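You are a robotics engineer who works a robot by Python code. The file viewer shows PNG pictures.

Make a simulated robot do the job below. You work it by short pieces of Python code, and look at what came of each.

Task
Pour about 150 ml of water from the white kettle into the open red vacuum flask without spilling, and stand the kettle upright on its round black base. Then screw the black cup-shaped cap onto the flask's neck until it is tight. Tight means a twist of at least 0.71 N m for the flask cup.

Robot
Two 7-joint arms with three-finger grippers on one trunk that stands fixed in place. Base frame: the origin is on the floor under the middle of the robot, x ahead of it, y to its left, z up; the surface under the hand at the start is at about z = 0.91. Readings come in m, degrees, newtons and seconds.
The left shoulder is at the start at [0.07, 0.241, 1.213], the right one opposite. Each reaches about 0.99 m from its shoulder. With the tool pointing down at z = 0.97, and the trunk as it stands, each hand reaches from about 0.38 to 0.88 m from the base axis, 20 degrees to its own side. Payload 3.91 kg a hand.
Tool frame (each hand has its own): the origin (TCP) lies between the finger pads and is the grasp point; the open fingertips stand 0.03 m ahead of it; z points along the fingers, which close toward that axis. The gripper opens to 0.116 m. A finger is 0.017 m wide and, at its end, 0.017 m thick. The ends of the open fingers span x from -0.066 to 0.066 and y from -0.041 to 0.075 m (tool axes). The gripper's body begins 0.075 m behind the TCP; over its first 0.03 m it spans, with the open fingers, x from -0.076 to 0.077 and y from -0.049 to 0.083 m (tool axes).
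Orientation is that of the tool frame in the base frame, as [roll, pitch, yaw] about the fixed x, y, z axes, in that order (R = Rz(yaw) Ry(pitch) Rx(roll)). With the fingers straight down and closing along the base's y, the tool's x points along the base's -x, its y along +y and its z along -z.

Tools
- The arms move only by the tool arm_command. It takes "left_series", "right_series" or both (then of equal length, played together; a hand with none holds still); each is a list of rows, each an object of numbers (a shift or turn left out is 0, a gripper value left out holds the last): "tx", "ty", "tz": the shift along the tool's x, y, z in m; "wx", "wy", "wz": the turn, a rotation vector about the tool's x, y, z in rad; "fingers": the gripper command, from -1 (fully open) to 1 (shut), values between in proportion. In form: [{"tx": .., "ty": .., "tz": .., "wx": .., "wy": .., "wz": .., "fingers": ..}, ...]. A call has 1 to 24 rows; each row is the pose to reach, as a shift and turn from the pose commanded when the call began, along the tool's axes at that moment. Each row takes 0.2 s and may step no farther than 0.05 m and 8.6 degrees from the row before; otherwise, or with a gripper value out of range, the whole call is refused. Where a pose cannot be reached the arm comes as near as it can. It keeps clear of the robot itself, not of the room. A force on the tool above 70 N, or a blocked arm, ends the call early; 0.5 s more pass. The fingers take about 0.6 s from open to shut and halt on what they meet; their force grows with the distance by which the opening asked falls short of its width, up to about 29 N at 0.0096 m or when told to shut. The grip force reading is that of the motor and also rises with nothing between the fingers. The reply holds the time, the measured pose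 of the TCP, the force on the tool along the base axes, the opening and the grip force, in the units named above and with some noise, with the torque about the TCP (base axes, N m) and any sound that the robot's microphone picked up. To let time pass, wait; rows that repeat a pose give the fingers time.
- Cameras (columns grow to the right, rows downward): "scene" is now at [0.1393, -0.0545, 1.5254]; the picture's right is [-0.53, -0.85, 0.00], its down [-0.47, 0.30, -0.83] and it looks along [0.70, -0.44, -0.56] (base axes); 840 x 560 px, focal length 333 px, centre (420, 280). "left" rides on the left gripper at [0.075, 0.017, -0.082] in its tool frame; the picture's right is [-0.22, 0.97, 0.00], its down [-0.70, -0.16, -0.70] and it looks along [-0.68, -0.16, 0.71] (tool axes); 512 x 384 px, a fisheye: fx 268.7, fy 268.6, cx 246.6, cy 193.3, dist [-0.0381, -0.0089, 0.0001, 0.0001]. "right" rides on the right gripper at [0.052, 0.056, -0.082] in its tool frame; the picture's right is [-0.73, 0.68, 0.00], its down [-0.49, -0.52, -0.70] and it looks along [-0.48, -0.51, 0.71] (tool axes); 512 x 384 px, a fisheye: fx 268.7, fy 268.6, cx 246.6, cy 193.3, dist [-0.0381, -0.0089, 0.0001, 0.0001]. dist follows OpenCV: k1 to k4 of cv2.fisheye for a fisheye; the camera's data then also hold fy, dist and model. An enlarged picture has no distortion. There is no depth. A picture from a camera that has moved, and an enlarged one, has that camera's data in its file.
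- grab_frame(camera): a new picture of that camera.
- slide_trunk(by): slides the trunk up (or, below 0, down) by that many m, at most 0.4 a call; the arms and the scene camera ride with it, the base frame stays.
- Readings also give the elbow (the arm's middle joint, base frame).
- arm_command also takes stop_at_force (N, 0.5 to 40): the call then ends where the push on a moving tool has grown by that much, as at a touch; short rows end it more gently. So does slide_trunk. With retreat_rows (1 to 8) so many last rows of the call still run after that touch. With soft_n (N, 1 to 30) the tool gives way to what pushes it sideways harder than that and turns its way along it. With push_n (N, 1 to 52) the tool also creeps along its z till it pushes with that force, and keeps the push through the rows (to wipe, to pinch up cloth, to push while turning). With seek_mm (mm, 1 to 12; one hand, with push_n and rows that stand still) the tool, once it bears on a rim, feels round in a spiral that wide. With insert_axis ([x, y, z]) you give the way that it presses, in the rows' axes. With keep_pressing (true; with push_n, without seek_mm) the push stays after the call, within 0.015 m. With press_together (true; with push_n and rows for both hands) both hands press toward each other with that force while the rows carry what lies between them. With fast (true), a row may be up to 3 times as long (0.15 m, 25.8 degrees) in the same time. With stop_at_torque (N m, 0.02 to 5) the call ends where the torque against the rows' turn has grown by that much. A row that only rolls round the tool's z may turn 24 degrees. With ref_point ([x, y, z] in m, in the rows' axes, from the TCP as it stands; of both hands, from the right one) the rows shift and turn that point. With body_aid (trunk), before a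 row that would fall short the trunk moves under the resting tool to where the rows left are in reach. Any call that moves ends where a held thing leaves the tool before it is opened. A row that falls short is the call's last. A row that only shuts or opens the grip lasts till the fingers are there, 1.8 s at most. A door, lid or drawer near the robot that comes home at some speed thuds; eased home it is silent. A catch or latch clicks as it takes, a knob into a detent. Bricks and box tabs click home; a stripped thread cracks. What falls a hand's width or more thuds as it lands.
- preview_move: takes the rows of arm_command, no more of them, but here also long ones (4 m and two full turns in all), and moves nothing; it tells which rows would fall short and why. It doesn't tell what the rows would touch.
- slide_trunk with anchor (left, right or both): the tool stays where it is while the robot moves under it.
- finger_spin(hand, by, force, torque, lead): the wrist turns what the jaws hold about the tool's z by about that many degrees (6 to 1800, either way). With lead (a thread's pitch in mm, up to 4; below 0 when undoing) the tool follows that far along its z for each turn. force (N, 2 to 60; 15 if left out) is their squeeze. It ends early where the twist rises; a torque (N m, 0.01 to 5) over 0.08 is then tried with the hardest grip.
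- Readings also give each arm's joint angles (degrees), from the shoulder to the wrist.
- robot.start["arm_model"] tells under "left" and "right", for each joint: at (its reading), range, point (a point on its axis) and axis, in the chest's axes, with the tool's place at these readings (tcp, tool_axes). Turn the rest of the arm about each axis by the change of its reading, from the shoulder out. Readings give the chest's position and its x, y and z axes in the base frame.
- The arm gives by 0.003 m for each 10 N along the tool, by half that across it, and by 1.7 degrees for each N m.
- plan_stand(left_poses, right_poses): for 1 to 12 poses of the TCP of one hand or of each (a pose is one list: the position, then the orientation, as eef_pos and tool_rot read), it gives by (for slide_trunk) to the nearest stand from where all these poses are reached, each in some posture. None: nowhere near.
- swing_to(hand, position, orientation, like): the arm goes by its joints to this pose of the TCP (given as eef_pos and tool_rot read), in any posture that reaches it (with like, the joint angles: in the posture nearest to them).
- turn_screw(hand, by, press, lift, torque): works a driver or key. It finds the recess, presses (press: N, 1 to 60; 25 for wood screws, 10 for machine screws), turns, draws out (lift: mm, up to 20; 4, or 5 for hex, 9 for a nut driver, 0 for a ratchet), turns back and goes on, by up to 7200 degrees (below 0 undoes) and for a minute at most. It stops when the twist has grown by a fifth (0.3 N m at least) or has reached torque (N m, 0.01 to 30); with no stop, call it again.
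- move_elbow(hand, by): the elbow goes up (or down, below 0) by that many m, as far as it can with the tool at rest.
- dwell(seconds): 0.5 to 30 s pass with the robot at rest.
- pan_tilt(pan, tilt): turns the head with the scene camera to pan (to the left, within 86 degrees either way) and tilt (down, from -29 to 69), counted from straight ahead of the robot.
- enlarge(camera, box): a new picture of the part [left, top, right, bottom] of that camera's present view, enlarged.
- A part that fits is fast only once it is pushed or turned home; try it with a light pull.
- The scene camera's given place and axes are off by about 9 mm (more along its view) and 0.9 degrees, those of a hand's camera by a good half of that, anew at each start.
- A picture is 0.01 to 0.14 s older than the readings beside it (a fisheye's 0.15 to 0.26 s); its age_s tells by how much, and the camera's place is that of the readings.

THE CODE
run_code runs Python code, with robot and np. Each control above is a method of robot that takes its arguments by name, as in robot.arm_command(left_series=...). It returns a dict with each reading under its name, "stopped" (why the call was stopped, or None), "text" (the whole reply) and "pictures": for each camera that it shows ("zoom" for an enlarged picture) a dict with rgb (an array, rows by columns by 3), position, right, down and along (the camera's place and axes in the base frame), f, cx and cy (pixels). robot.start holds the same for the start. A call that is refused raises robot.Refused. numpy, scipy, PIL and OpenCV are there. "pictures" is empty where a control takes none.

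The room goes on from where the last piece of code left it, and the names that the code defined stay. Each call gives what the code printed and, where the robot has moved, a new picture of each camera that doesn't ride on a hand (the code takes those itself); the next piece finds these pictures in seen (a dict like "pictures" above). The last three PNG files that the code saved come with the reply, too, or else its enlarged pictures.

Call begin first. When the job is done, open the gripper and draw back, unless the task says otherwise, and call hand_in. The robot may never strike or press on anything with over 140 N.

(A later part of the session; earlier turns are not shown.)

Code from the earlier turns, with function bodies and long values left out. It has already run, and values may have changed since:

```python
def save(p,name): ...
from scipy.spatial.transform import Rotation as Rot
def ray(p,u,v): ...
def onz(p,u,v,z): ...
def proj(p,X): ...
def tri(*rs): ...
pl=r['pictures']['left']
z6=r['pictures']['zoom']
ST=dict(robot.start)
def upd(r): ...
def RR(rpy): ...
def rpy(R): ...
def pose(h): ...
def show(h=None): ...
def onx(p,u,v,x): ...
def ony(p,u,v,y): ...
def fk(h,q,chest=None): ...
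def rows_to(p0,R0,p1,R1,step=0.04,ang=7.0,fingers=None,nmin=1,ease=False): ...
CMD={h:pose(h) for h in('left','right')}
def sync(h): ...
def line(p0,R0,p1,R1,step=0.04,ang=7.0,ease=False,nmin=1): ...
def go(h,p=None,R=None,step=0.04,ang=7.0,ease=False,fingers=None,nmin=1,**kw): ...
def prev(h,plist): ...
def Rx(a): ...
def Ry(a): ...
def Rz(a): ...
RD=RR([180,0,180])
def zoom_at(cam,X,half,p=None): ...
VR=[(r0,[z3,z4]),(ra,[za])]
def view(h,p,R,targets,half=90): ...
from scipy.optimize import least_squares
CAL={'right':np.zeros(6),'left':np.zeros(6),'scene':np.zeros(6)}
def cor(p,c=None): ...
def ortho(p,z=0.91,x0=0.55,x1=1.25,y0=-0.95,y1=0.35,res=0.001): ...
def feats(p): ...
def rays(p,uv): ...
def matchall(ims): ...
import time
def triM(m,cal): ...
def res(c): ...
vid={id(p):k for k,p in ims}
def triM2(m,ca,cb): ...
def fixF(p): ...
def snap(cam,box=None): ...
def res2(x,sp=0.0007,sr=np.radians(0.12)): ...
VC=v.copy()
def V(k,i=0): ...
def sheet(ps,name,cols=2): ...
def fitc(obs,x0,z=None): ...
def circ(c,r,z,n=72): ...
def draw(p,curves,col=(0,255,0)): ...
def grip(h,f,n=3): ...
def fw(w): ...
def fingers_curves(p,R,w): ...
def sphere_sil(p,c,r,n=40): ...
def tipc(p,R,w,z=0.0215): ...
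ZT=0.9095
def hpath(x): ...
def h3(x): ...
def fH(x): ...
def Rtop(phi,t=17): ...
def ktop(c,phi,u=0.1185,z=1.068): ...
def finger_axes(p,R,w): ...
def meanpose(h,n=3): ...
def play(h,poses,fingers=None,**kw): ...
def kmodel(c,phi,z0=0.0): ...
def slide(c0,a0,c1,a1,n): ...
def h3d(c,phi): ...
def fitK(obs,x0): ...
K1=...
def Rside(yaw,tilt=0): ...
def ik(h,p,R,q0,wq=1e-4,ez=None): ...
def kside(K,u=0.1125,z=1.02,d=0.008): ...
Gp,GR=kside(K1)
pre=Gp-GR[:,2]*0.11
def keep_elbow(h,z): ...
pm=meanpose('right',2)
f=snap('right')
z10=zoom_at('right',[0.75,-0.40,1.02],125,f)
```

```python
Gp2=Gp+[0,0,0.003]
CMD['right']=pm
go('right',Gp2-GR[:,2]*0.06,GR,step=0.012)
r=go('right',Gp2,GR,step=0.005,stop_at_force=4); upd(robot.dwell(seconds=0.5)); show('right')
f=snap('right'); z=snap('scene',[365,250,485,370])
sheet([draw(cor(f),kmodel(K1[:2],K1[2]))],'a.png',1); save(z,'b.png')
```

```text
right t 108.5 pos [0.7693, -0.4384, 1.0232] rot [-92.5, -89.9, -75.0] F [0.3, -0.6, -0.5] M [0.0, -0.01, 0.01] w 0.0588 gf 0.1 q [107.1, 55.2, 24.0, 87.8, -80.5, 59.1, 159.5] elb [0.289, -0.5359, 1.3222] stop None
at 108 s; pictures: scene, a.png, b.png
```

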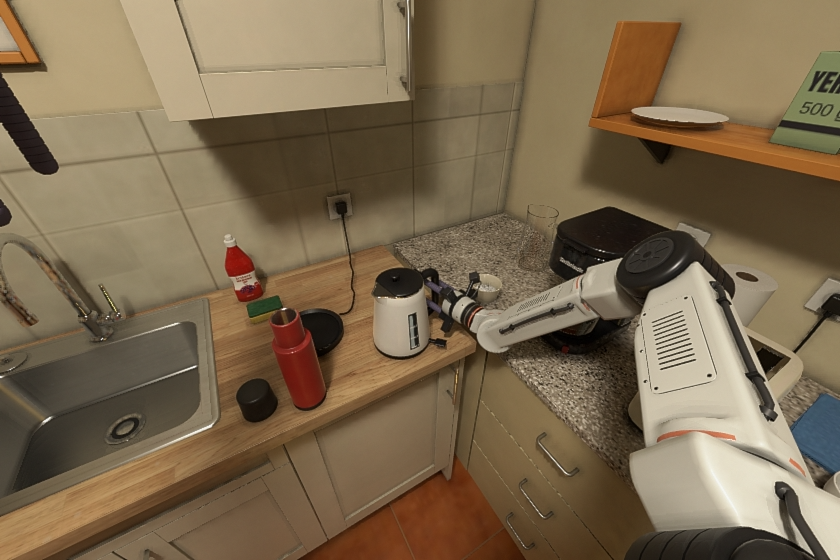

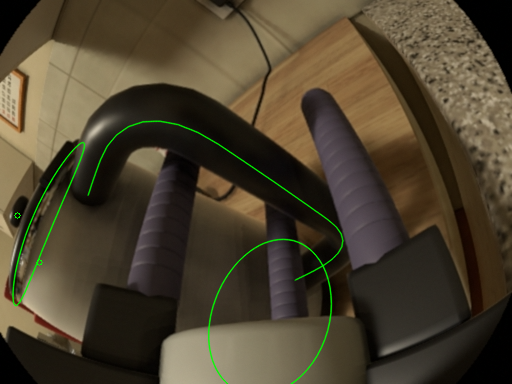

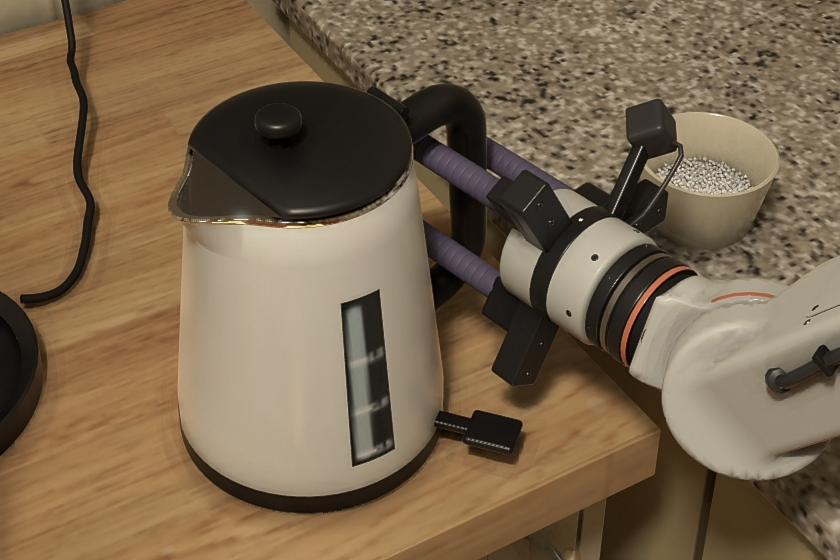

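```python
def weigh(h='right',s=4):
    r=upd(robot.dwell(seconds=s)); return np.array(r[h+'_contact_force']),np.array(r[h+'_moment'])
r=upd(robot.dwell(seconds=5)); print(r['text'])
for i in range(3): print(weigh(s=3))
grip('right',fw(0.044),3); show('right')
p,R=kside(K1,u=0.1145,z=1.030); go('right',p,R,step=0.003,stop_at_force=3); show('right')
p,R=kside(K1,u=0.1145,z=1.046); go('right',p,R,step=0.001,stop_at_force=2); print(weigh(s=1)); show('right')
f=snap('right'); save(f,'a.png')
```

```text
time_s: 113.5
left_eef_pos: [0.4981, 0.1229, 1.5266]
left_tool_rot: [179.9, -0.1, 180.0]
left_contact_force: [-0.1, 0.1, -0.3]
left_mean force: [-0.01, 0.05, -0.06]
left_moment: [-0.03, -0.03, -0.02]
left_grip_width: 0.1158
left_gripper_force: 0.1
left_joint angles: [168.6, 13.4, 36.7, 74.9, 28.4, -129.3, 77.4]
left_elbow: [0.1691, 0.308, 1.6324]
right_eef_pos: [0.7694, -0.4384, 1.0233]
right_tool_rot: [-89.9, -89.9, -77.6]
right_contact_force: [-0.4, 0.6, -0.4]
right_mean force: [-0.01, 0.01, 0.09]
right_moment: [0.01, 0.0, -0.02]
right_grip_width: 0.0588
right_gripper_force: 0.0
right_joint angles: [107.1, 55.2, 24.0, 87.8, -80.5, 59.1, 159.5]
right_elbow: [0.289, -0.5359, 1.3222]
trunk travel left (down, up): [-0.82, 0.02]
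chest position: [0.0039, -0.0013, 1.2817]
chest axes: [[1.0, 0.0, -0.0036], [0.0, 1.0, 0.0014], [0.0036, -0.0014, 1.0]]
head pan, tilt: [-30.0, 35.0]
(array([ 0.3,  0.7, -0.4]), array([0.  , 0.01, 0.03]))
(array([-0.1,  0.2,  0. ]), array([0.  , 0.01, 0.  ]))
(array([ 0.7,  0.4, -0.4]), array([ 0.01, -0.01,  0.04]))
right t 123.4 pos [0.7697, -0.4382, 1.0228] rot [-102.8, -89.7, -64.6] F [-0.3, 0.4, 0.3] M [-0.02, 0.0, -0.01] w 0.0435 gf 0.2 q [107.0, 55.1, 24.0, 87.7, -80.5, 59.1, 159.6] elb [0.2914, -0.5367, 1.3169] stop None
right t 124.4 pos [0.7697, -0.4399, 1.0298] rot [-108.9, -89.9, -58.6] F [-1.4, 0.8, -1.3] M [-0.07, 0.01, 0.0] w 0.0435 gf 0.1 q [108.3, 55.6, 23.7, 88.3, -80.3, 58.2, 159.8] elb [0.2876, -0.5366, 1.32] stop None
NOTE ["stopped in row 4 (right hand): the force on the tool changed by as much as was asked; the commanded pose now lies on the row's line, as far along as the tool got"]
STOPPED stopped in row 4 (right hand): the force on the tool changed by as much as was asked; the commanded pose now lies on the row's line, as far along as the tool got
(array([-0.6,  1.2, -0.2]), array([ 0.  ,  0.02, -0.02]))
right t 126.7 pos [0.7694, -0.4409, 1.0299] rot [-109.0, -89.9, -58.5] F [-0.6, 1.2, -0.2] M [0.0, 0.02, -0.02] w 0.0435 gf 0.2 q [108.6, 55.7, 23.6, 88.4, -80.3, 58.0, 159.8] elb [0.2894, -0.5377, 1.3246] stop None
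at 127 s; pictures: scene, a.png
```

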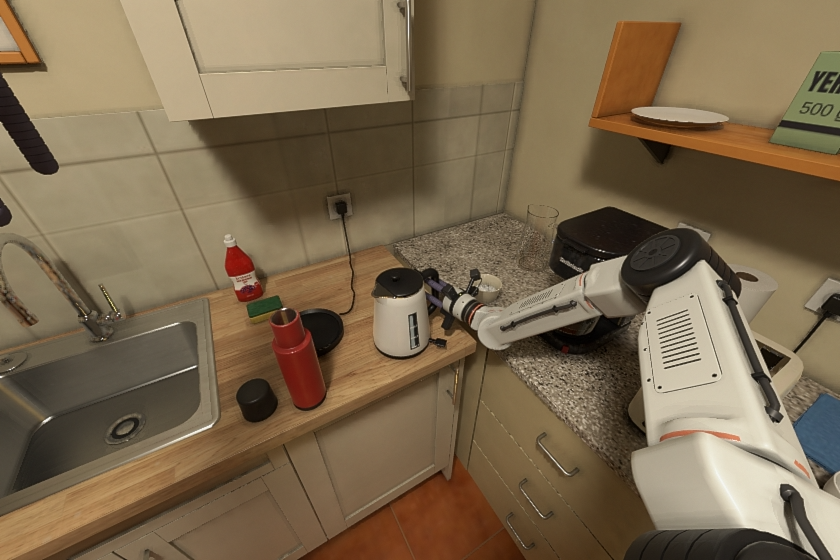

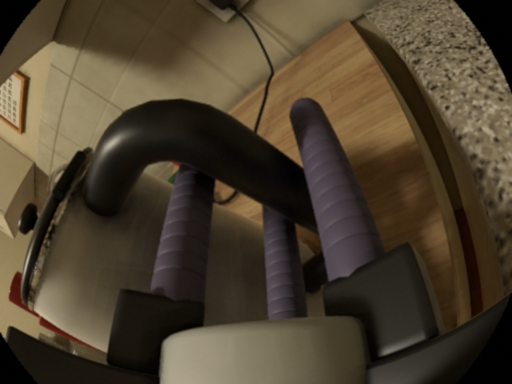

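```python
def weigh(h='right',s=4):
    r=upd(robot.dwell(seconds=s)); return np.array(r[h+'_mean force']),np.array(r[h+'_moment'])
print(weigh(s=1))
p,R=kside(K1,u=0.1125,z=1.030); go('right',p,R,step=0.002); print(weigh(s=1)); 
for zz in (1.033,1.036,1.039,1.042,1.045):
    p,R=kside(K1,u=0.1125,z=zz); go('right',p,R,step=0.0015); F,Mm=weigh(s=0.8); print(zz,ST['right_eef_pos'],F,Mm)
    if np.linalg.norm(F)>1.0: break
f=snap('right'); save(f,'a.png')
```

```text
(array([ 0.21,  0.49, -0.06]), array([ 0.  ,  0.01, -0.03]))
(array([-0.16, -0.02, -0.12]), array([ 0.03, -0.02,  0.  ]))
1.033 [0.7688, -0.4382, 1.033] [-0.09  0.44  0.07] [-0.03  0.   -0.02]
1.036 [0.7696, -0.4386, 1.0375] [0.24 0.36 0.56] [0.02 0.02 0.01]
1.039 [0.7691, -0.4379, 1.0404] [-0.65  2.21 -3.5 ] [-0.06 -0.06 -0.01]
at 134 s; pictures: scene, a.png
```

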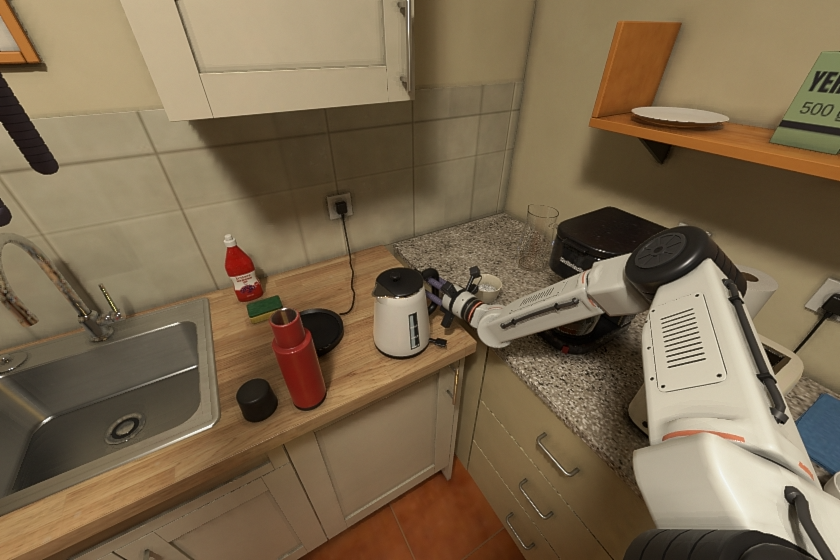

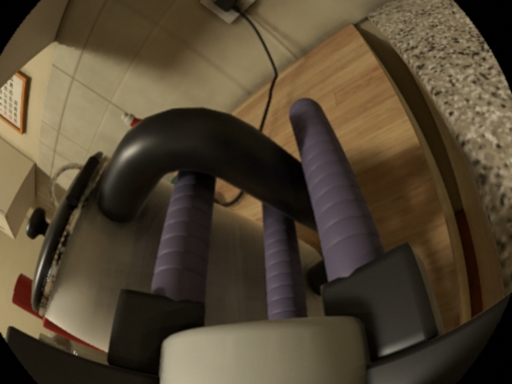

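```python
for w in (0.038,0.03,0.0): grip('right',fw(w),3); print(w,ST['right_grip_width'],ST['right_gripper_force'],ST['right_contact_force'],ST['right_moment'])
print(weigh(s=1)); show('right')
g0=snap('right'); T_G=meanpose('right',2); zs0=snap('scene',[345,250,465,370])
p0,R0=CMD['right']; out=[g0]
for dz in (0.004,0.008,0.014,0.02):
    go('right',p0+[0,0,dz],R0,step=0.002); F,Mm=weigh(s=1); print(dz,ST['right_eef_pos'],np.degrees(Rot.from_matrix(T_G[1].T@pose('right')[1]).as_rotvec()),F,Mm,ST['right_grip_width'])
g1=snap('right'); zs1=snap('scene',[345,250,465,370]); sheet([g0,g1],'a.png'); sheet([zs0['rgb'][:,120:720],zs1['rgb'][:,120:720]],'b.png')
```

```text
0.038 0.0395 2.7 [1.9, 0.8, 1.5] [-0.16, -0.05, 0.04]
0.03 0.0366 16.9 [1.3, -1.7, -0.4] [-0.62, -0.23, 0.08]
0.0 0.0366 27.7 [-0.8, -2.3, 0.3] [-0.51, -0.25, 0.13]
(array([ 0.46, -2.24,  0.1 ]), array([-0.57, -0.12,  0.  ]))
right t 138.6 pos [0.7697, -0.4394, 1.0398] rot [94.9, -88.5, 97.8] F [0.2, -3.0, -0.6] M [-0.57, -0.12, 0.0] w 0.0365 gf 27.6 q [110.3, 56.2, 23.0, 89.5, -79.7, 57.0, 157.9] elb [0.285, -0.5408, 1.3256] stop None
0.004 [0.7674, -0.4378, 1.0411] [-0.0995 -0.0519 -0.1966] [-0.12  0.33 -8.83] [-0.71 -0.21  0.  ] 0.0365
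0.008 [0.7678, -0.4383, 1.0438] [-0.2016  0.0428 -1.2028] [ -0.05  -0.13 -13.52] [-1.25 -0.35 -0.01] 0.0365
0.014 [0.7689, -0.438, 1.0525] [-0.2966 -0.1707  1.3635] [ -0.24   0.17 -13.88] [-1.29 -0.39 -0.04] 0.0388
0.02 [0.7693, -0.4387, 1.0595] [-0.2968 -0.1559  1.3371] [  0.24  -0.12 -13.64] [-1.26 -0.38  0.  ] 0.0388
at 150 s; pictures: scene, a.png, b.png
```

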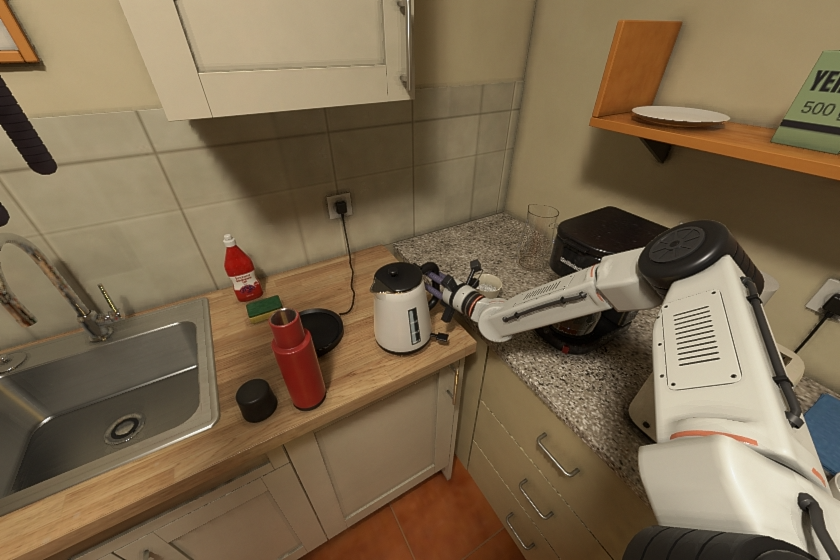

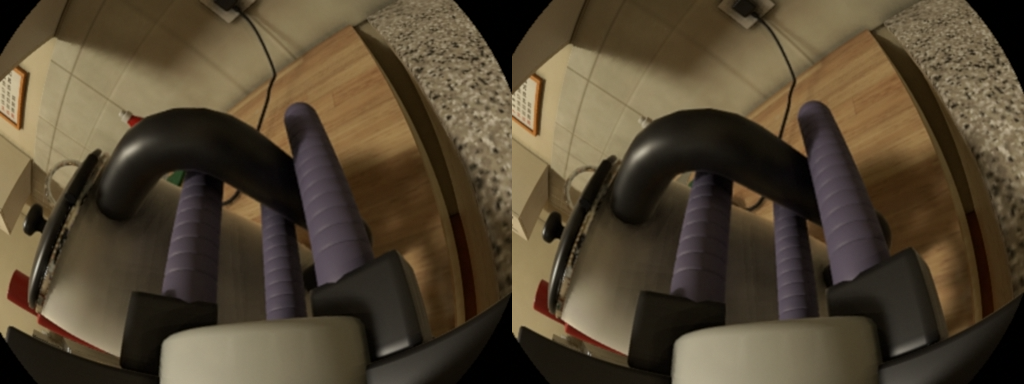

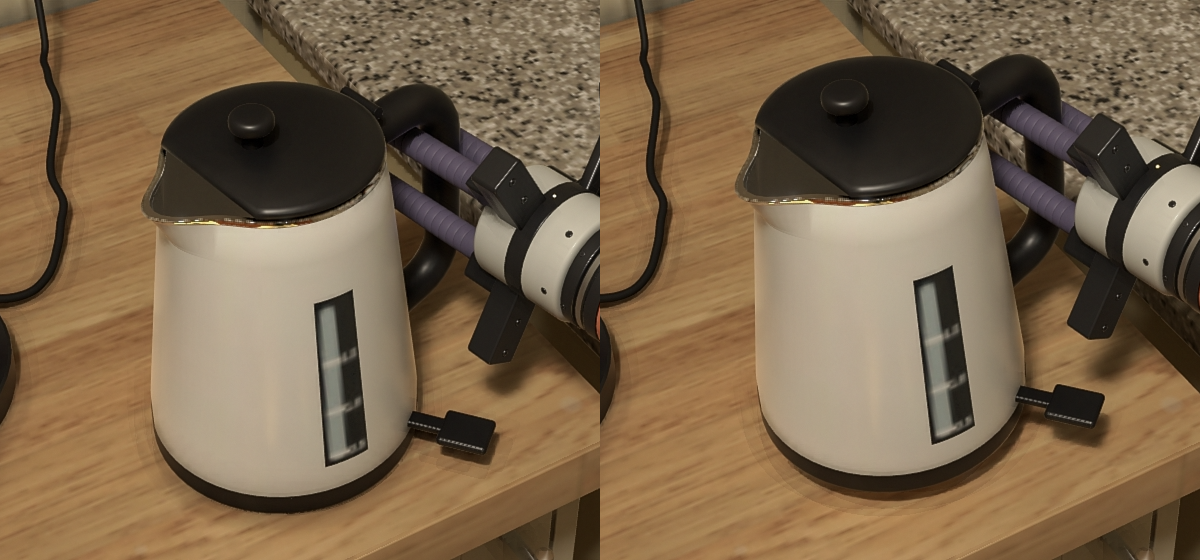

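```python
go('right',p0+[0,0,0.035],R0,step=0.004)
upd(robot.dwell(seconds=1)); ga=snap('right',[0,100,256,356])
W0=[weigh(s=5) for i in range(4)]
for w in W0: print(w)
show('right'); gb=snap('right',[0,100,256,356])
sheet([ga,gb],'a.png')
```

```text
(array([ -0.12,   0.04, -13.75]), array([-1.28, -0.39, -0.01]))
(array([ -0.05,   0.12, -13.86]), array([-1.28, -0.37, -0.01]))
(array([  0.01,   0.09, -13.75]), array([-1.27, -0.4 , -0.01]))
(array([ -0.02,  -0.02, -13.86]), array([-1.28, -0.42,  0.  ]))
right t 172.1 pos [0.7683, -0.4376, 1.0752] rot [147.0, -89.7, 45.3] F [0.8, 0.2, -13.4] M [-1.28, -0.42, 0.0] w 0.0388 gf 27.7 q [116.9, 58.4, 21.4, 93.3, -77.4, 52.5, 158.4] elb [0.2651, -0.5486, 1.3471] stop None
at 172 s; pictures: scene, a.png
```

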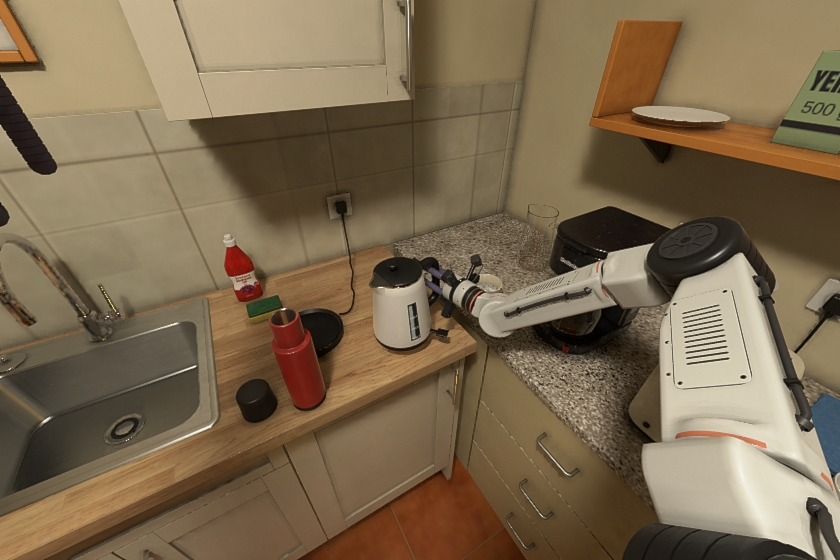

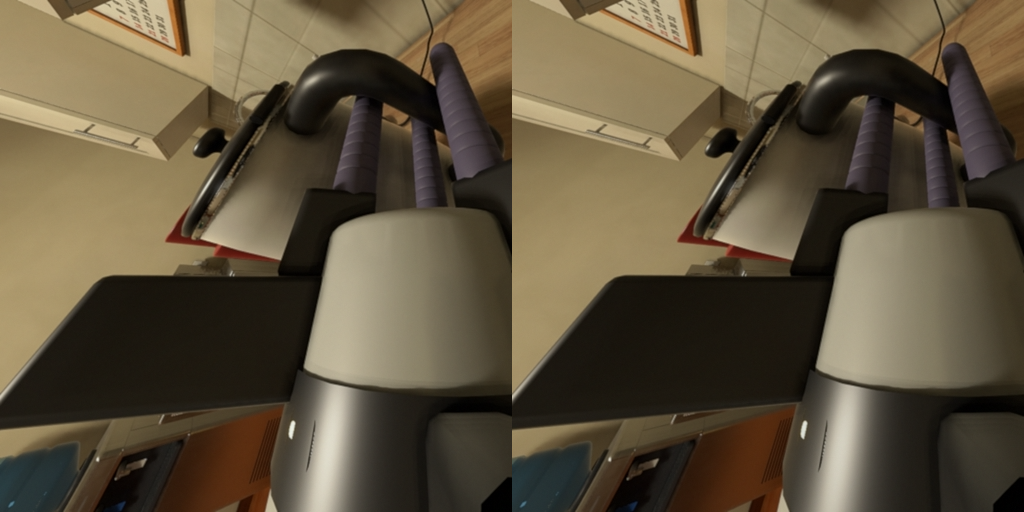

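```python
FL=np.array([0.6789,-0.0577,1.162])
CMD['left']=meanpose('left',2)
RL=Rx(-35)@Rz(-77.2)@RD
camL=np.array([0.679,0.25,1.33]); PL=camL-RL@np.array([0.075,0.017,-0.082]); print(PL,RL[:,2])
print(prev('left',[([0.60,0.15,1.33],RD),([0.70,0.17,1.27],Rz(-77)@RD),(PL,RL)]))
VL=[]
VL.append(view('left',[0.60,0.15,1.33],RD,[np.array([0.72,0.03,0.93]),np.array([0.85,-0.05,0.92])],60))
VL.append(view('left',[0.72,0.17,1.25],Rz(-77)@RD,[np.array([0.72,0.03,0.93]),np.array([0.85,-0.1,0.92])],60))
sheet([VL[0][0],VL[1][0],VL[0][1][0],VL[1][1][0]],'a.png')
```

```text
[0.679  0.14   1.3069] [ 0.     -0.5736 -0.8192]
every row is in reach
left t 176.1 pos [0.6003, 0.151, 1.3307] rot [179.9, -0.1, 180.0] F [1.8, 0.2, 0.4] M [0.0, -0.04, 0.01] w 0.1158 gf 0.1 q [149.5, 24.2, 42.7, 87.0, -5.8, -101.9, 68.4] elb [0.2655, 0.372, 1.5669] stop None
left t 179.9 pos [0.7191, 0.1706, 1.2514] rot [180.0, 0.1, 102.9] F [-0.5, 0.9, 0.2] M [0.0, -0.03, 0.0] w 0.1158 gf 0.0 q [121.9, 25.0, 63.4, 65.7, -23.0, -111.5, -6.2] elb [0.3728, 0.3678, 1.4521] stop None
at 180 s; pictures: scene, a.png
```

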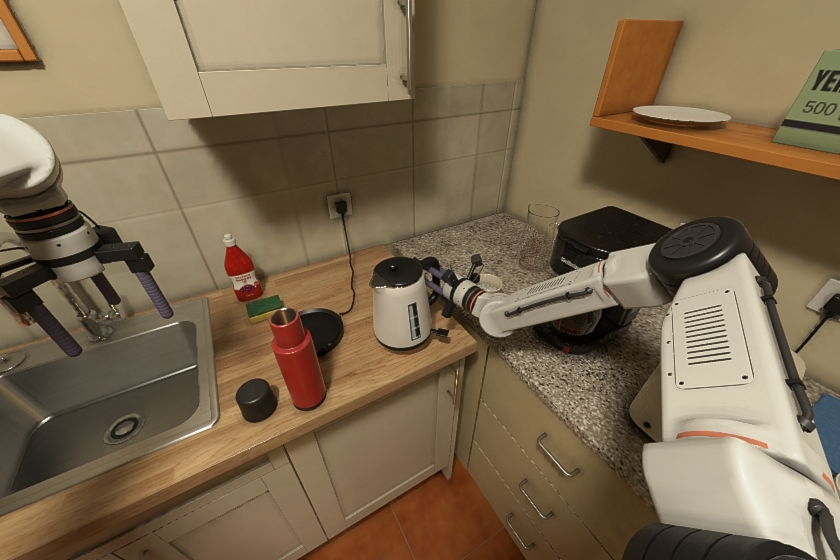

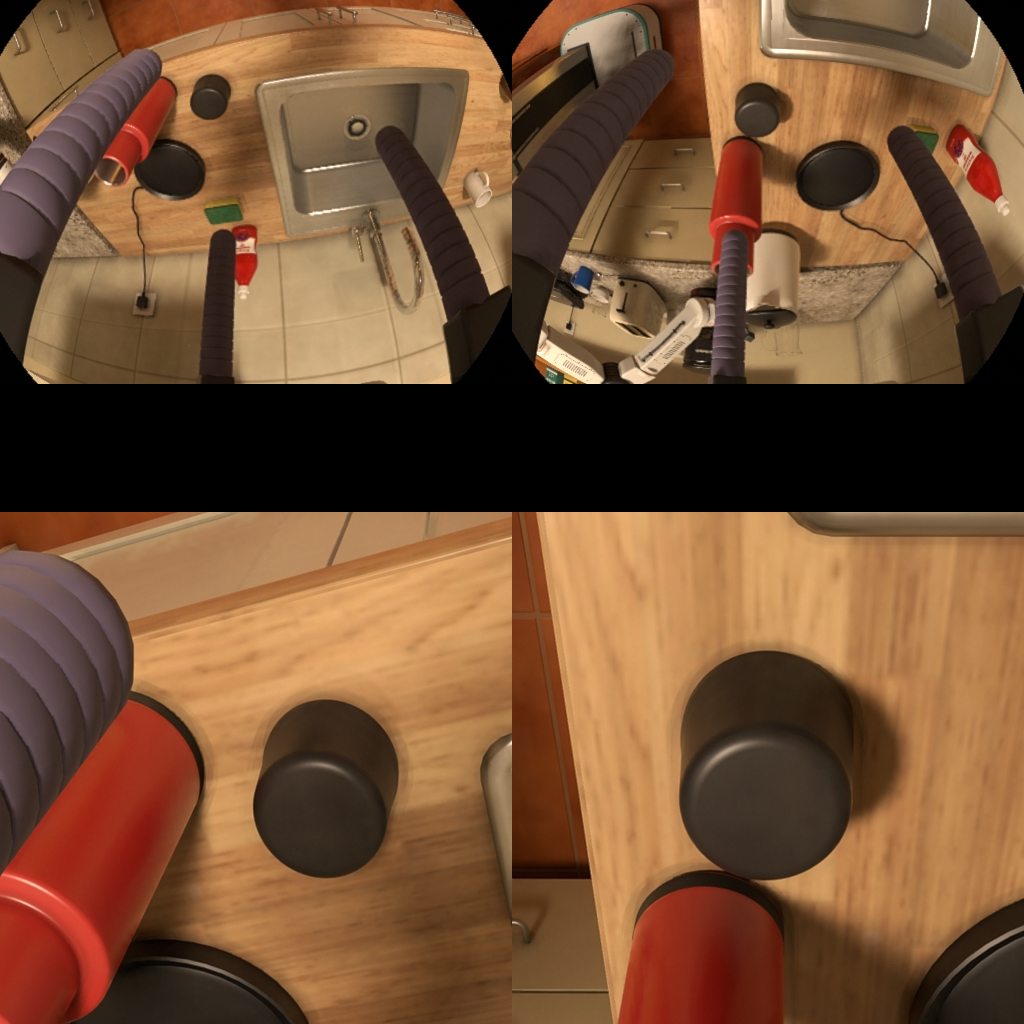

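```python
VL.append(view('left',PL,RL,[np.array([0.70,-0.03,1.0]),np.array([0.85,-0.1,0.92])],65))
imsL=[(100+k,p) for k,(f,zs) in enumerate(VL) for p in [f]+zs]+[(103,pl),(103,z6)]
imsR=[(k,VR[k][1][i]) for k,i in[(4,0),(4,1),(5,0),(5,1),(6,0),(7,1)]]+[(6,VR[6][0]),(5,VR[5][0])]
t=time.time()
ML=[m for m in matchall(imsL+imsR) if m[0]['cam']=='left']
vid.update({id(p):k for k,p in imsL}); print(len(ML),sum(len(m[2]) for m in ML),time.time()-t)
def cl(p,x):
    k=vid[id(p)]
    return CAL['right']+VC[k] if k<100 else x[:6]+x[6+6*(k-100):12+6*(k-100)]
def resL(x):
    out=[triM2(m,cl(m[0],x),cl(m[1],x))[0]*1000*(1.0 if ('model' in m[0] or 'model' in m[1]) else 2.0) for m in ML]
    v=x[6:].reshape(-1,6)
    return np.concatenate(out+[x[:3]/0.005,x[3:6]/0.01,3*(v[:,:3]/0.0007).ravel(),3*(v[:,3:]/np.radians(.12)).ravel()])
sL=least_squares(resL,np.zeros(30),loss='soft_l1',x_scale=0.001,max_nfev=25); xl=sL.x
print(xl[:3],np.degrees(xl[3:6]),np.median(abs(sL.fun)),np.median(abs(resL(np.zeros(30))))); print(xl[6:].reshape(-1,6)*1000)
CAL['left']=xl[:6].copy()
zt=snap('left',[90,20,430,300]); q=cor(zt)
zf=zoom_at('left',FL,45)
fcur=[circ(FL,0.0265,FL[2]),circ(FL,0.0224,FL[2]),circ(FL,0.04,ZT)]
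sheet([draw(q,[sphere_sil(q,c,0.0085) for c in tipc(*pose('left'),0.116)]+fcur+[circ([0.8785,-0.114],0.079,0.921)]),draw(cor(zf),fcur)],'a.png')
```

```text
left t 182.8 pos [0.6763, 0.1434, 1.3082] rot [-171.1, 33.9, 105.6] F [-0.1, 0.3, -0.5] M [-0.01, -0.01, 0.0] w 0.1158 gf 0.1 q [117.9, 41.6, 77.1, 76.6, -13.6, -96.1, -13.6] elb [0.3345, 0.4645, 1.4161] stop None
70 2474 16.187737226486206
[-0.0041 -0.0065  0.0064] [-0.4645 -0.431  -0.1928] 0.4454315840724032 11.125429322803708
[[-0.326   0.0176  0.0016  0.2665 -0.3202  0.3875]
 [ 0.0534  0.4982 -0.2098  1.2129 -0.7874 -0.8047]
 [ 0.2585 -0.4523  0.1896 -1.0962  0.3289 -0.2419]
 [-0.0431 -0.0304  0.0159 -0.3267  0.6786  0.4908]]
at 183 s; pictures: scene, a.png
```

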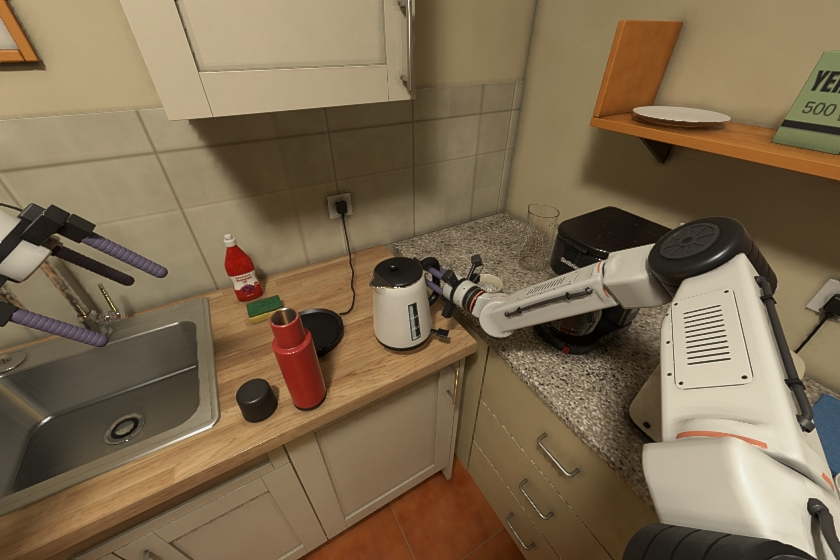

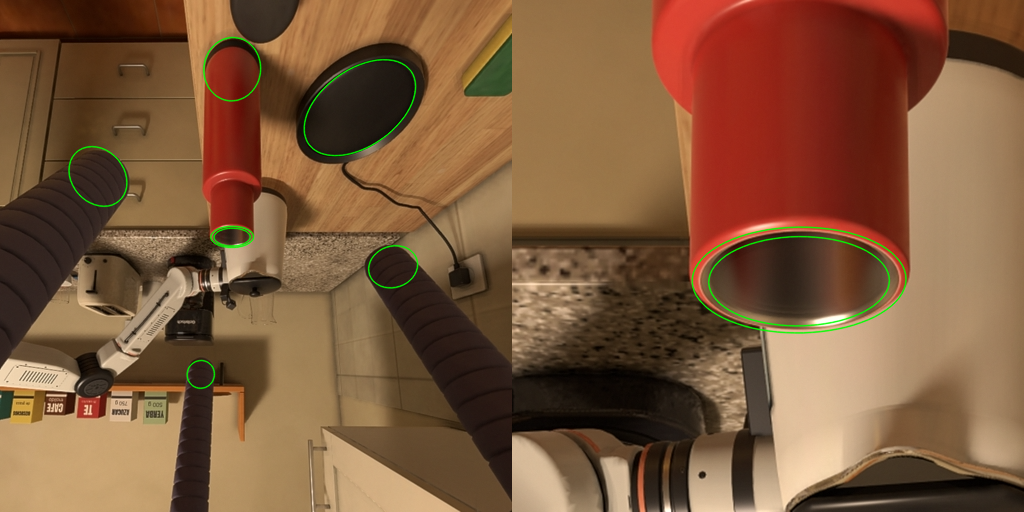

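```python
g=np.mgrid[-0.08:0.08:0.002,-0.08:0.08:0.002,0.012:0.196:0.002].reshape(3,-1).T
g=g[np.hypot(g[:,0],g[:,1])<0.077-0.019*g[:,2]/0.196]
def cap(th,lip=(0.079,0.195)):
    t=np.radians(th); return ((-g[:,0]*np.sin(t)+g[:,2]*np.cos(t))<(-lip[0]*np.sin(t)+lip[1]*np.cos(t))).sum()*8e-3
print([(t,round(cap(t))) for t in range(30,90,5)])
# kettle frame in tool frame at the grasp (x toward handle, z up, origin under the axis at z=0)
def T(p,R):
    A=np.eye(4);A[:3,:3]=R;A[:3,3]=p;return A
TK=np.linalg.inv(T(*T_G))@T([K1[0],K1[1],0.001],Rz(K1[2]))
TK=T([0,0,0],Rz(-4))@TK
LIPK=np.array([-0.0807,0,1.1057])
def kw(X,Tt=None):
    A=(T(*pose('right')) if Tt is None else Tt)@TK; return np.atleast_2d(X)@A[:3,:3].T+A[:3,3]
print('lip now',kw(LIPK),'axis',(T(*pose('right'))@TK)[:3,2])
pA=np.array([0.73,-0.41,1.13]); pB=np.array([0.687,-0.37,1.19])
print(prev('right',[(pA,Rside(3)),(pB,Rside(0)),([0.687,-0.26,1.23],Rside(0,30)),([0.687,-0.22,1.315],Rside(0,60)),([0.687,-0.18,1.35],Rside(0,78))]))
p0,R0=CMD['right']
play('right',line(p0,R0,pB,Rside(0),step=0.01,ang=2,ease=True)); print(weigh(s=2)); show('right')
upd(robot.pan_tilt(pan=-15,tilt=33))
sS=snap('scene'); zS=zoom_at('scene',[0.68,-0.2,1.15],110,sS); fL=snap('left'); zL=zoom_at('left',[0.68,-0.2,1.2],60,fL)
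KM=kmodel([0,0],0)
save(zS,'b.png'); sheet([draw(cor(zL),[kw(c) for c in KM]+fcur)],'a.png',1)
```

```text
[(30, 2078), (35, 1950), (40, 1799), (45, 1614), (50, 1382), (55, 1107), (60, 847), (65, 611), (70, 407), (75, 237), (80, 105), (85, 21)]
lip now [[ 0.7197 -0.249   1.1336]] axis [-0.0063  0.0473  0.9989]
every row is in reach
(array([ -0.03,   0.03, -13.66]), array([-1.3 , -0.04,  0.01]))
right t 190.8 pos [0.6866, -0.3686, 1.1914] rot [162.2, -89.7, 17.9] F [-0.8, 0.3, -14.0] M [-1.3, -0.04, 0.01] w 0.0388 gf 28.2 q [144.8, 63.7, 12.2, 123.8, -41.3, 61.1, 116.6] elb [0.1934, -0.5703, 1.4061] stop None
at 192 s; pictures: scene, b.png, a.png
```

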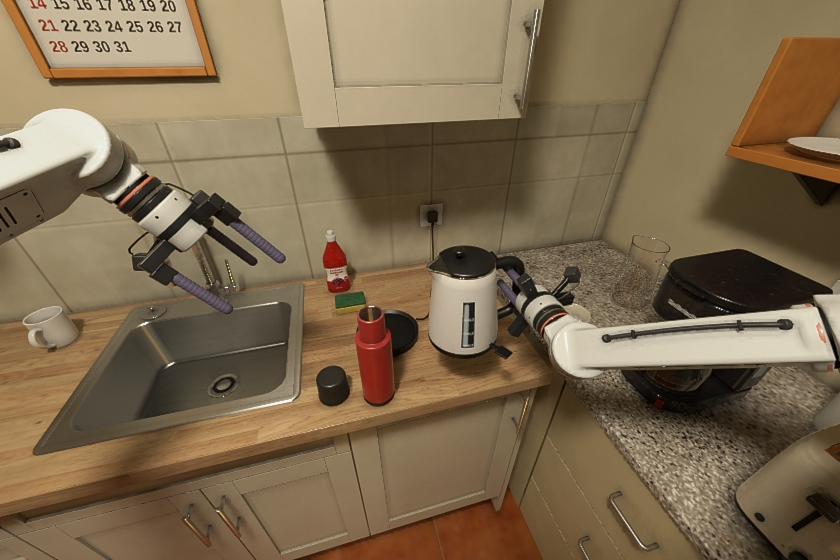

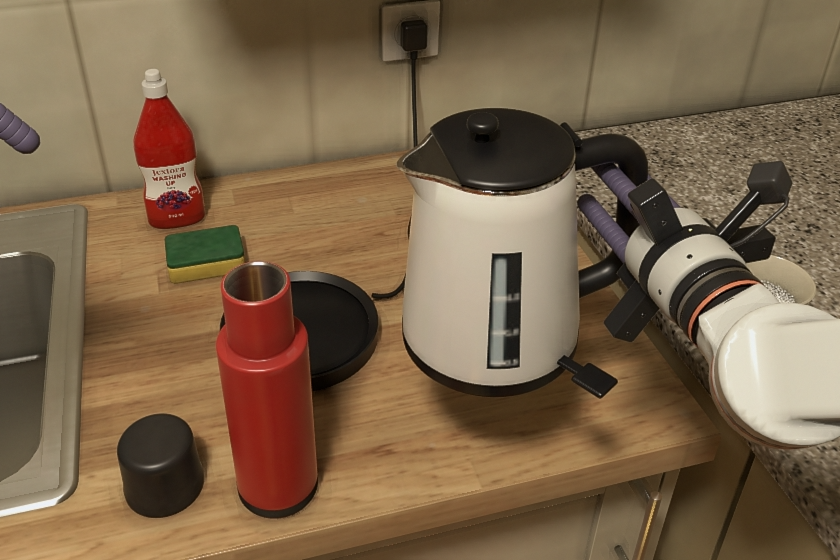

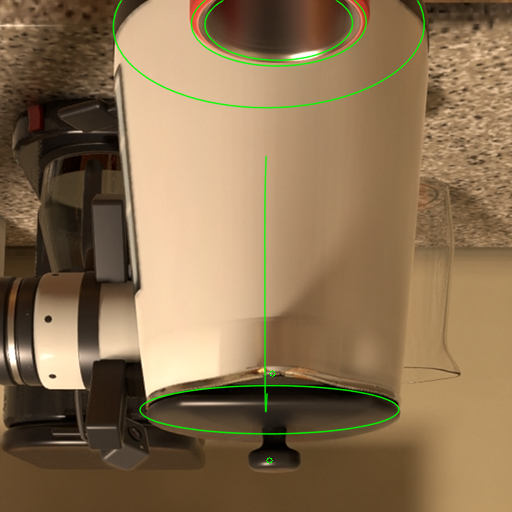

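```python
sz=[snap('scene',b) for b in([280,270,440,420],[380,330,560,440],[330,240,520,330])]
imsS=[(200,p) for p in sz]; vid.update({id(p):200 for p in sz})
imsR2=imsR+[(2,VR[2][1][0]),(1,VR[1][1][0]),(101,VL[1][1][0]),(101,VL[1][1][1])]
MS=[m for m in matchall(imsS+imsR2) if m[0]['cam']=='scene']; print(len(MS),sum(len(m[2]) for m in MS))
def resS(c):
    out=[]
    for m in MS:
        e,X,nn=triM2(m,c,cl(m[1],xl)); out.append(e*1000); 
        out.append(np.where((X[:,1]>-0.49)&(X[:,0]>0.63)&(X[:,1]<0.1)&(X[:,0]<1.15),(X[:,2]-0.909)*nn*700,0))
    # flask mouth seen in zS
    q=cor(zS,c); out.append(10*np.array([np.hypot(*(onz(q,u,v,FL[2])[:2]-FL[:2]))-0.0265 for u,v in[(222,287),(291,280),(255,261),(258,305)]])*1000)
    return np.concatenate(out+[c[:3]/0.009,c[3:]/0.015])
sc=least_squares(resS,np.zeros(6),loss='soft_l1',x_scale=0.001); print(sc.x[:3],np.degrees(sc.x[3:]),np.median(abs(sc.fun)),sc.fun[-10:-6]/10)
CAL['scene']=sc.x.copy()
def lip_pose(lip,th,yaw=0):
    R=Rside(yaw,th); lt=(TK@np.r_[LIPK,1])[:3]; return np.array(lip)-R@lt,R
p,R=lip_pose([0.679,-0.13,1.225],32); print(p)
p0,R0=CMD['right']; play('right',line(p0,R0,p,R,step=0.01,ang=2,ease=True)); print(weigh(s=1)); show('right')
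def look(name='a.png',half=45,hl=40):
    X=(kw(LIPK)[0]+FL)/2
    zS=cor(zoom_at('scene',X,half)); zL=cor(zoom_at('left',X,hl))
    cur=[kw(LIPK),kw(KM[4]),circ(FL,0.0224,FL[2])]
    sheet([draw(zS,cur)[:,140:700],draw(zL,cur)],name)
    return zS,zL
zS,zL=look(half=60,hl=55); print(zS['rgb'].shape,kw(LIPK))
```

```text
15 313
[-0.0066  0.0007  0.0037] [-1.0455 -0.07    0.1344] 0.28027243901005633 [0.2534 0.5972 0.2118 0.7585]
[ 0.6867 -0.3277  1.2797]
(array([  0.13,  -0.1 , -13.77]), array([-0.78, -0.12,  0.01]))
right t 198.8 pos [0.6868, -0.3268, 1.2816] rot [90.1, -57.7, 89.8] F [0.5, 0.7, -13.2] M [-0.78, -0.12, 0.01] w 0.0373 gf 23.3 q [158.9, 45.6, 6.5, 127.6, -27.7, 62.1, 92.3] elb [0.1943, -0.504, 1.5152] stop None
(560, 840, 3) [[ 0.6794 -0.1294  1.2259]]
at 199 s; pictures: scene, a.png
```

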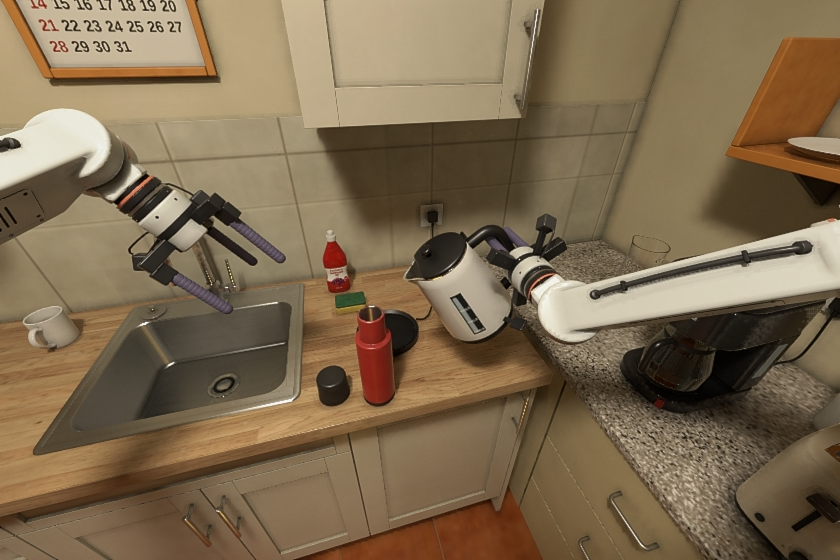

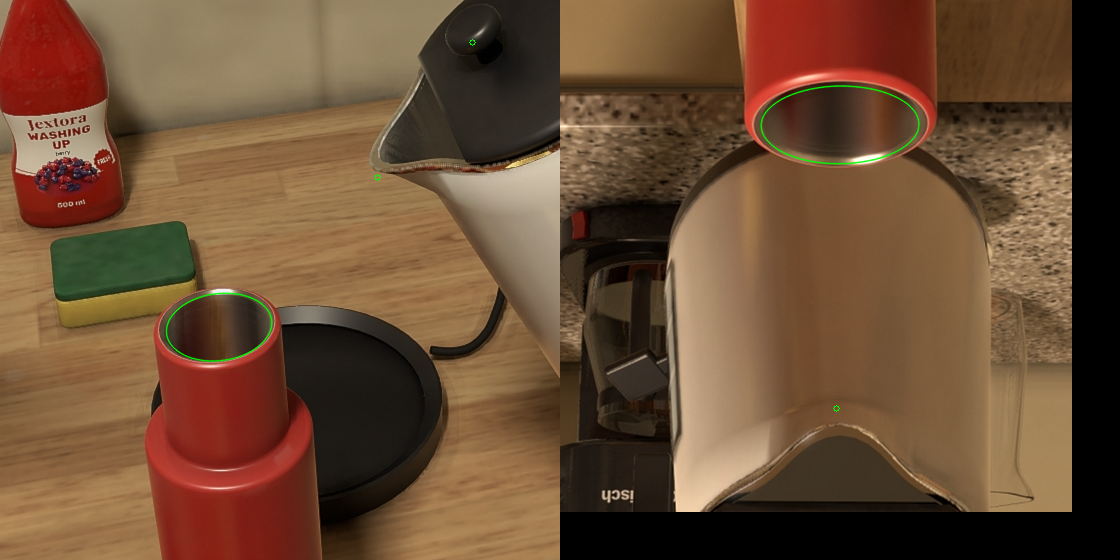

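```python
def fixTK(X):
    global TK
    p,R=pose('right'); a=(TK@np.r_[LIPK,1])[:3]; b=R.T@(X-p)
    ang=np.degrees(np.arctan2(b[1],b[0])-np.arctan2(a[1],a[0])); TK=T([0,0,0],Rz(ang))@TK
    d=b-(TK@np.r_[LIPK,1])[:3]; TK=T(d,np.eye(3))@TK; print('turn',round(ang,2),'shift',d)
X,e=tri(ray(zS,373+140,164),ray(zL,276,428)); print(X,e,tri(ray(zS,473+140,29),ray(zL,276,428))[0]); fixTK(X)
def ktilt(): 
    a=(T(*pose('right'))@TK)[:3,2]; return np.degrees(np.arctan2(a[1],a[2]))
print(ktilt())
p,R=lip_pose([0.679,-0.10,1.205],42); p0,R0=CMD['right']; play('right',line(p0,R0,p,R,step=0.006,ang=1.5,ease=True))
p,R=lip_pose([0.679,-0.066,1.185],42); p0,R0=CMD['right']; play('right',line(p0,R0,p,R,step=0.005,ang=1.5,ease=True))
print(weigh(s=2)); show('right'); zS,zL=look(half=35,hl=35); print(kw(LIPK),ktilt())
```

```text
[ 0.6792 -0.1276  1.2331] [1.101600761280547e-05, 1.1016007613169963e-05] [ 0.6931 -0.1718  1.2493]
turn 2.09 shift [-0.      0.0001 -0.0002]
32.711358477918445
(array([  0.22,   0.09, -13.6 ]), array([-0.61, -0.11,  0.03]))
right t 206.5 pos [0.687, -0.2522, 1.2679] rot [90.0, -48.1, 89.9] F [-0.7, -0.5, -15.0] M [-0.61, -0.11, 0.03] w 0.0357 gf 25.8 q [152.2, 31.6, 12.9, 129.2, -23.4, 74.1, 84.7] elb [0.2477, -0.4281, 1.5499] stop None
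[[ 0.6794 -0.0639  1.1869]] 42.31148236301315
at 207 s; pictures: scene, a.png
```

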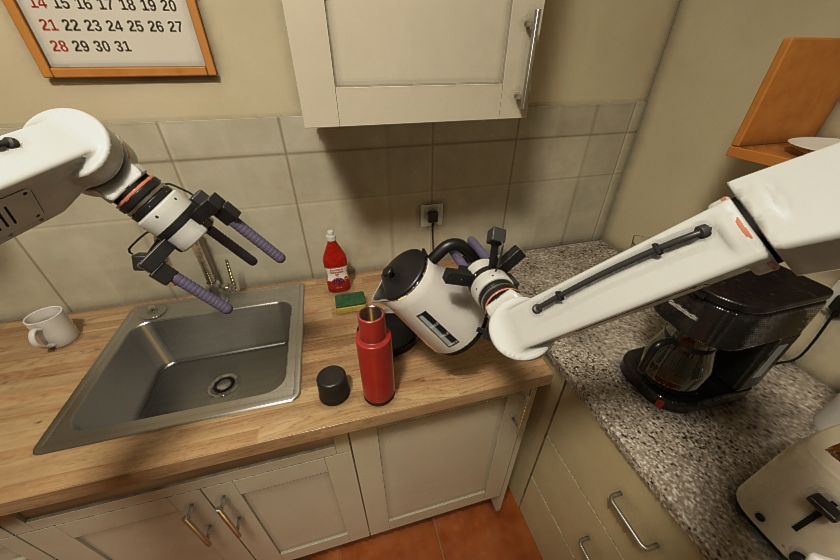

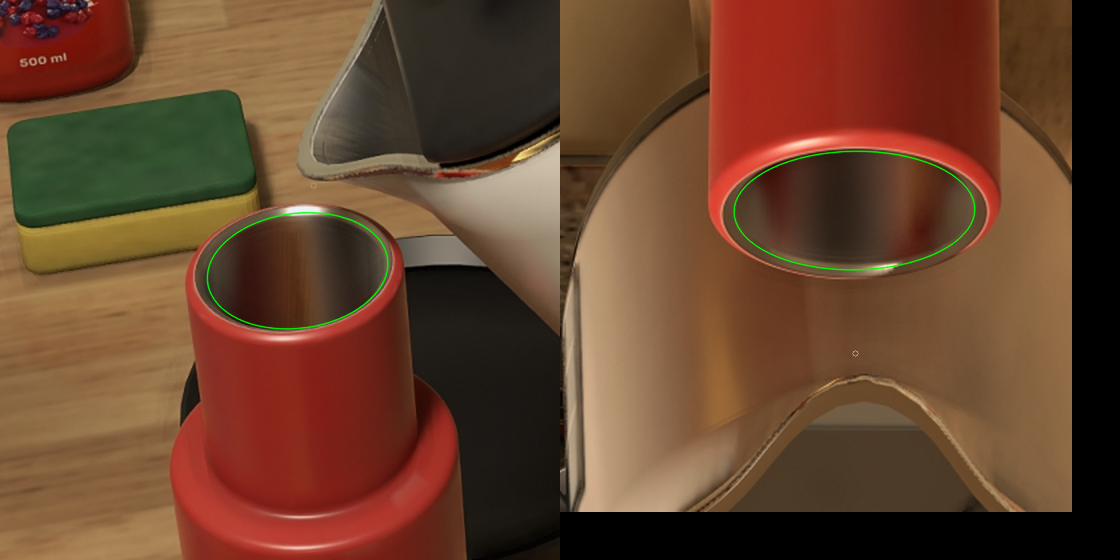

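```python
X,e=tri(ray(zS,303+140,162),ray(zL,303,381)); print(X,e); fixTK(X); print(ktilt())
CMD['right']=meanpose('right',2)
LIP=np.array([0.679,-0.066,1.178]); TH=42
def tilt_to(th,rate=1.0,lip=None):
    global TH
    p,R=lip_pose(LIP if lip is None else lip,th); p0,R0=CMD['right']
    r=play('right',line(p0,R0,p,R,step=0.004,ang=rate,nmin=1)); TH=th; return r
tilt_to(45,0.6); print(weigh(s=3))
for th in (48,50,52):
    tilt_to(th,0.5); print(th,weigh(s=2),ST['right_grip_width'])
zS,zL=look(half=35,hl=35); print(kw(LIPK),ktilt()); show('right')
```

```text
[ 0.6808 -0.062   1.1933] [0.00011628692517166034, 0.00011628692517155841]
turn 1.87 shift [-0.0002  0.0006  0.0014]
40.44611556904384
(array([  0.08,   0.04, -13.82]), array([-0.53, -0.1 , -0.01]))
48 (array([ -0.01,   0.01, -13.78]), array([-0.37, -0.1 ,  0.02])) 0.0357
50 (array([ -0.02,  -0.06, -13.81]), array([-0.38, -0.06,  0.01])) 0.0357
52 (array([  0.13,   0.1 , -13.76]), array([-0.28, -0.1 ,  0.03])) 0.0357
[[ 0.6797 -0.0657  1.1763]] 50.74591449452828
right t 222.3 pos [0.6863, -0.2395, 1.2837] rot [90.1, -37.8, 89.9] F [0.7, 0.7, -13.6] M [-0.28, -0.1, 0.03] w 0.0357 gf 25.1 q [155.1, 26.5, 12.2, 129.5, -19.9, 72.9, 78.2] elb [0.2386, -0.4002, 1.5741] stop None
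at 222 s; pictures: scene, a.png
```

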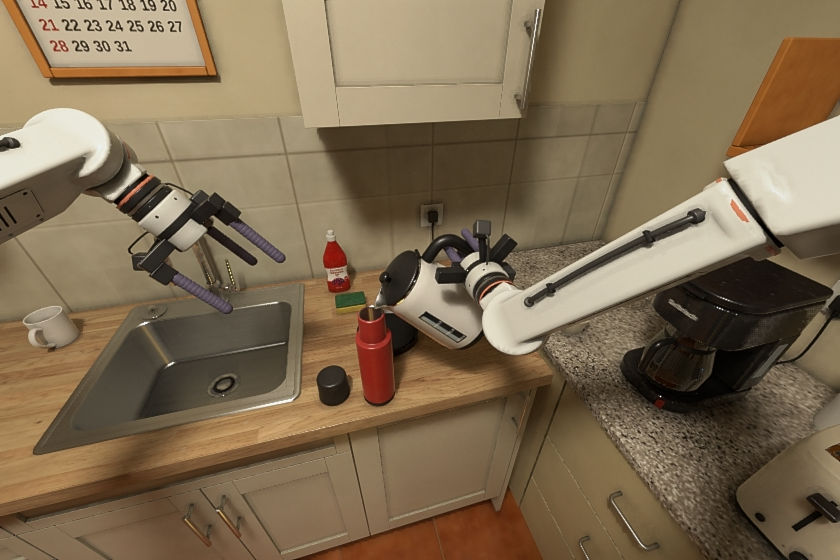

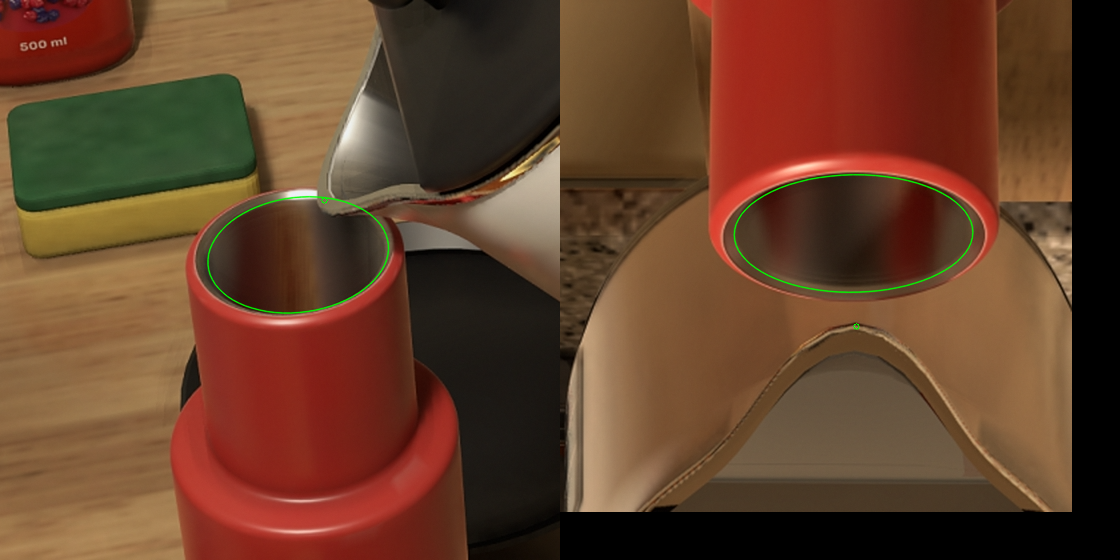

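```python
LIP=np.array([0.679,-0.0645,1.178]); W_0=13.80; FR=[]
def shot():
    X=(kw(LIPK)[0]+FL)/2
    zS=cor(zoom_at('scene',X,35,sS)); zL=cor(zoom_at('left',X+[0,0,0.008],35,fL))
    cur=[kw(LIPK)]
    return draw(zS,cur)[24:536,164:676],draw(zL,cur),zS,zL
for th in (53.5,55,56,57,58,59,60):
    tilt_to(th,0.34); F,Mm=weigh(s=2); print(th,round(ktilt(),1),F,Mm,'poured',round((W_0+F[2])/9.81*1000),ST['right_grip_width'],kw(LIPK)[0])
    FR.append(shot())
    if W_0+F[2]>0.25: break
sheet([a for fr in FR[-2:] for a in fr[:2]],'a.png')
```

```text
53.5 52.3 [ -0.09   0.09 -13.77] [-0.3  -0.13 -0.01] poured 3 0.0357 [ 0.6802 -0.0639  1.1754]
55 53.9 [ -0.03   0.04 -13.81] [-0.18 -0.11 -0.01] poured -1 0.0357 [ 0.6801 -0.0658  1.175 ]
56 54.9 [ -0.01   0.02 -13.76] [-0.21 -0.12 -0.02] poured 4 0.0357 [ 0.679  -0.0651  1.1757]
57 55.7 [  0.05   0.1  -13.82] [-0.18 -0.08  0.03] poured -2 0.0357 [ 0.6792 -0.0649  1.1768]
58 56.9 [  0.16  -0.12 -13.95] [-0.18 -0.12 -0.01] poured -15 0.0357 [ 0.68   -0.0656  1.1753]
59 57.7 [  0.06   0.14 -13.78] [-0.11 -0.1   0.  ] poured 2 0.0357 [ 0.6797 -0.0646  1.1761]
60 58.8 [  0.07  -0.17 -13.63] [-0.13 -0.12  0.  ] poured 17 0.0357 [ 0.6798 -0.0649  1.1736]
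at 244 s; pictures: scene, a.png
```

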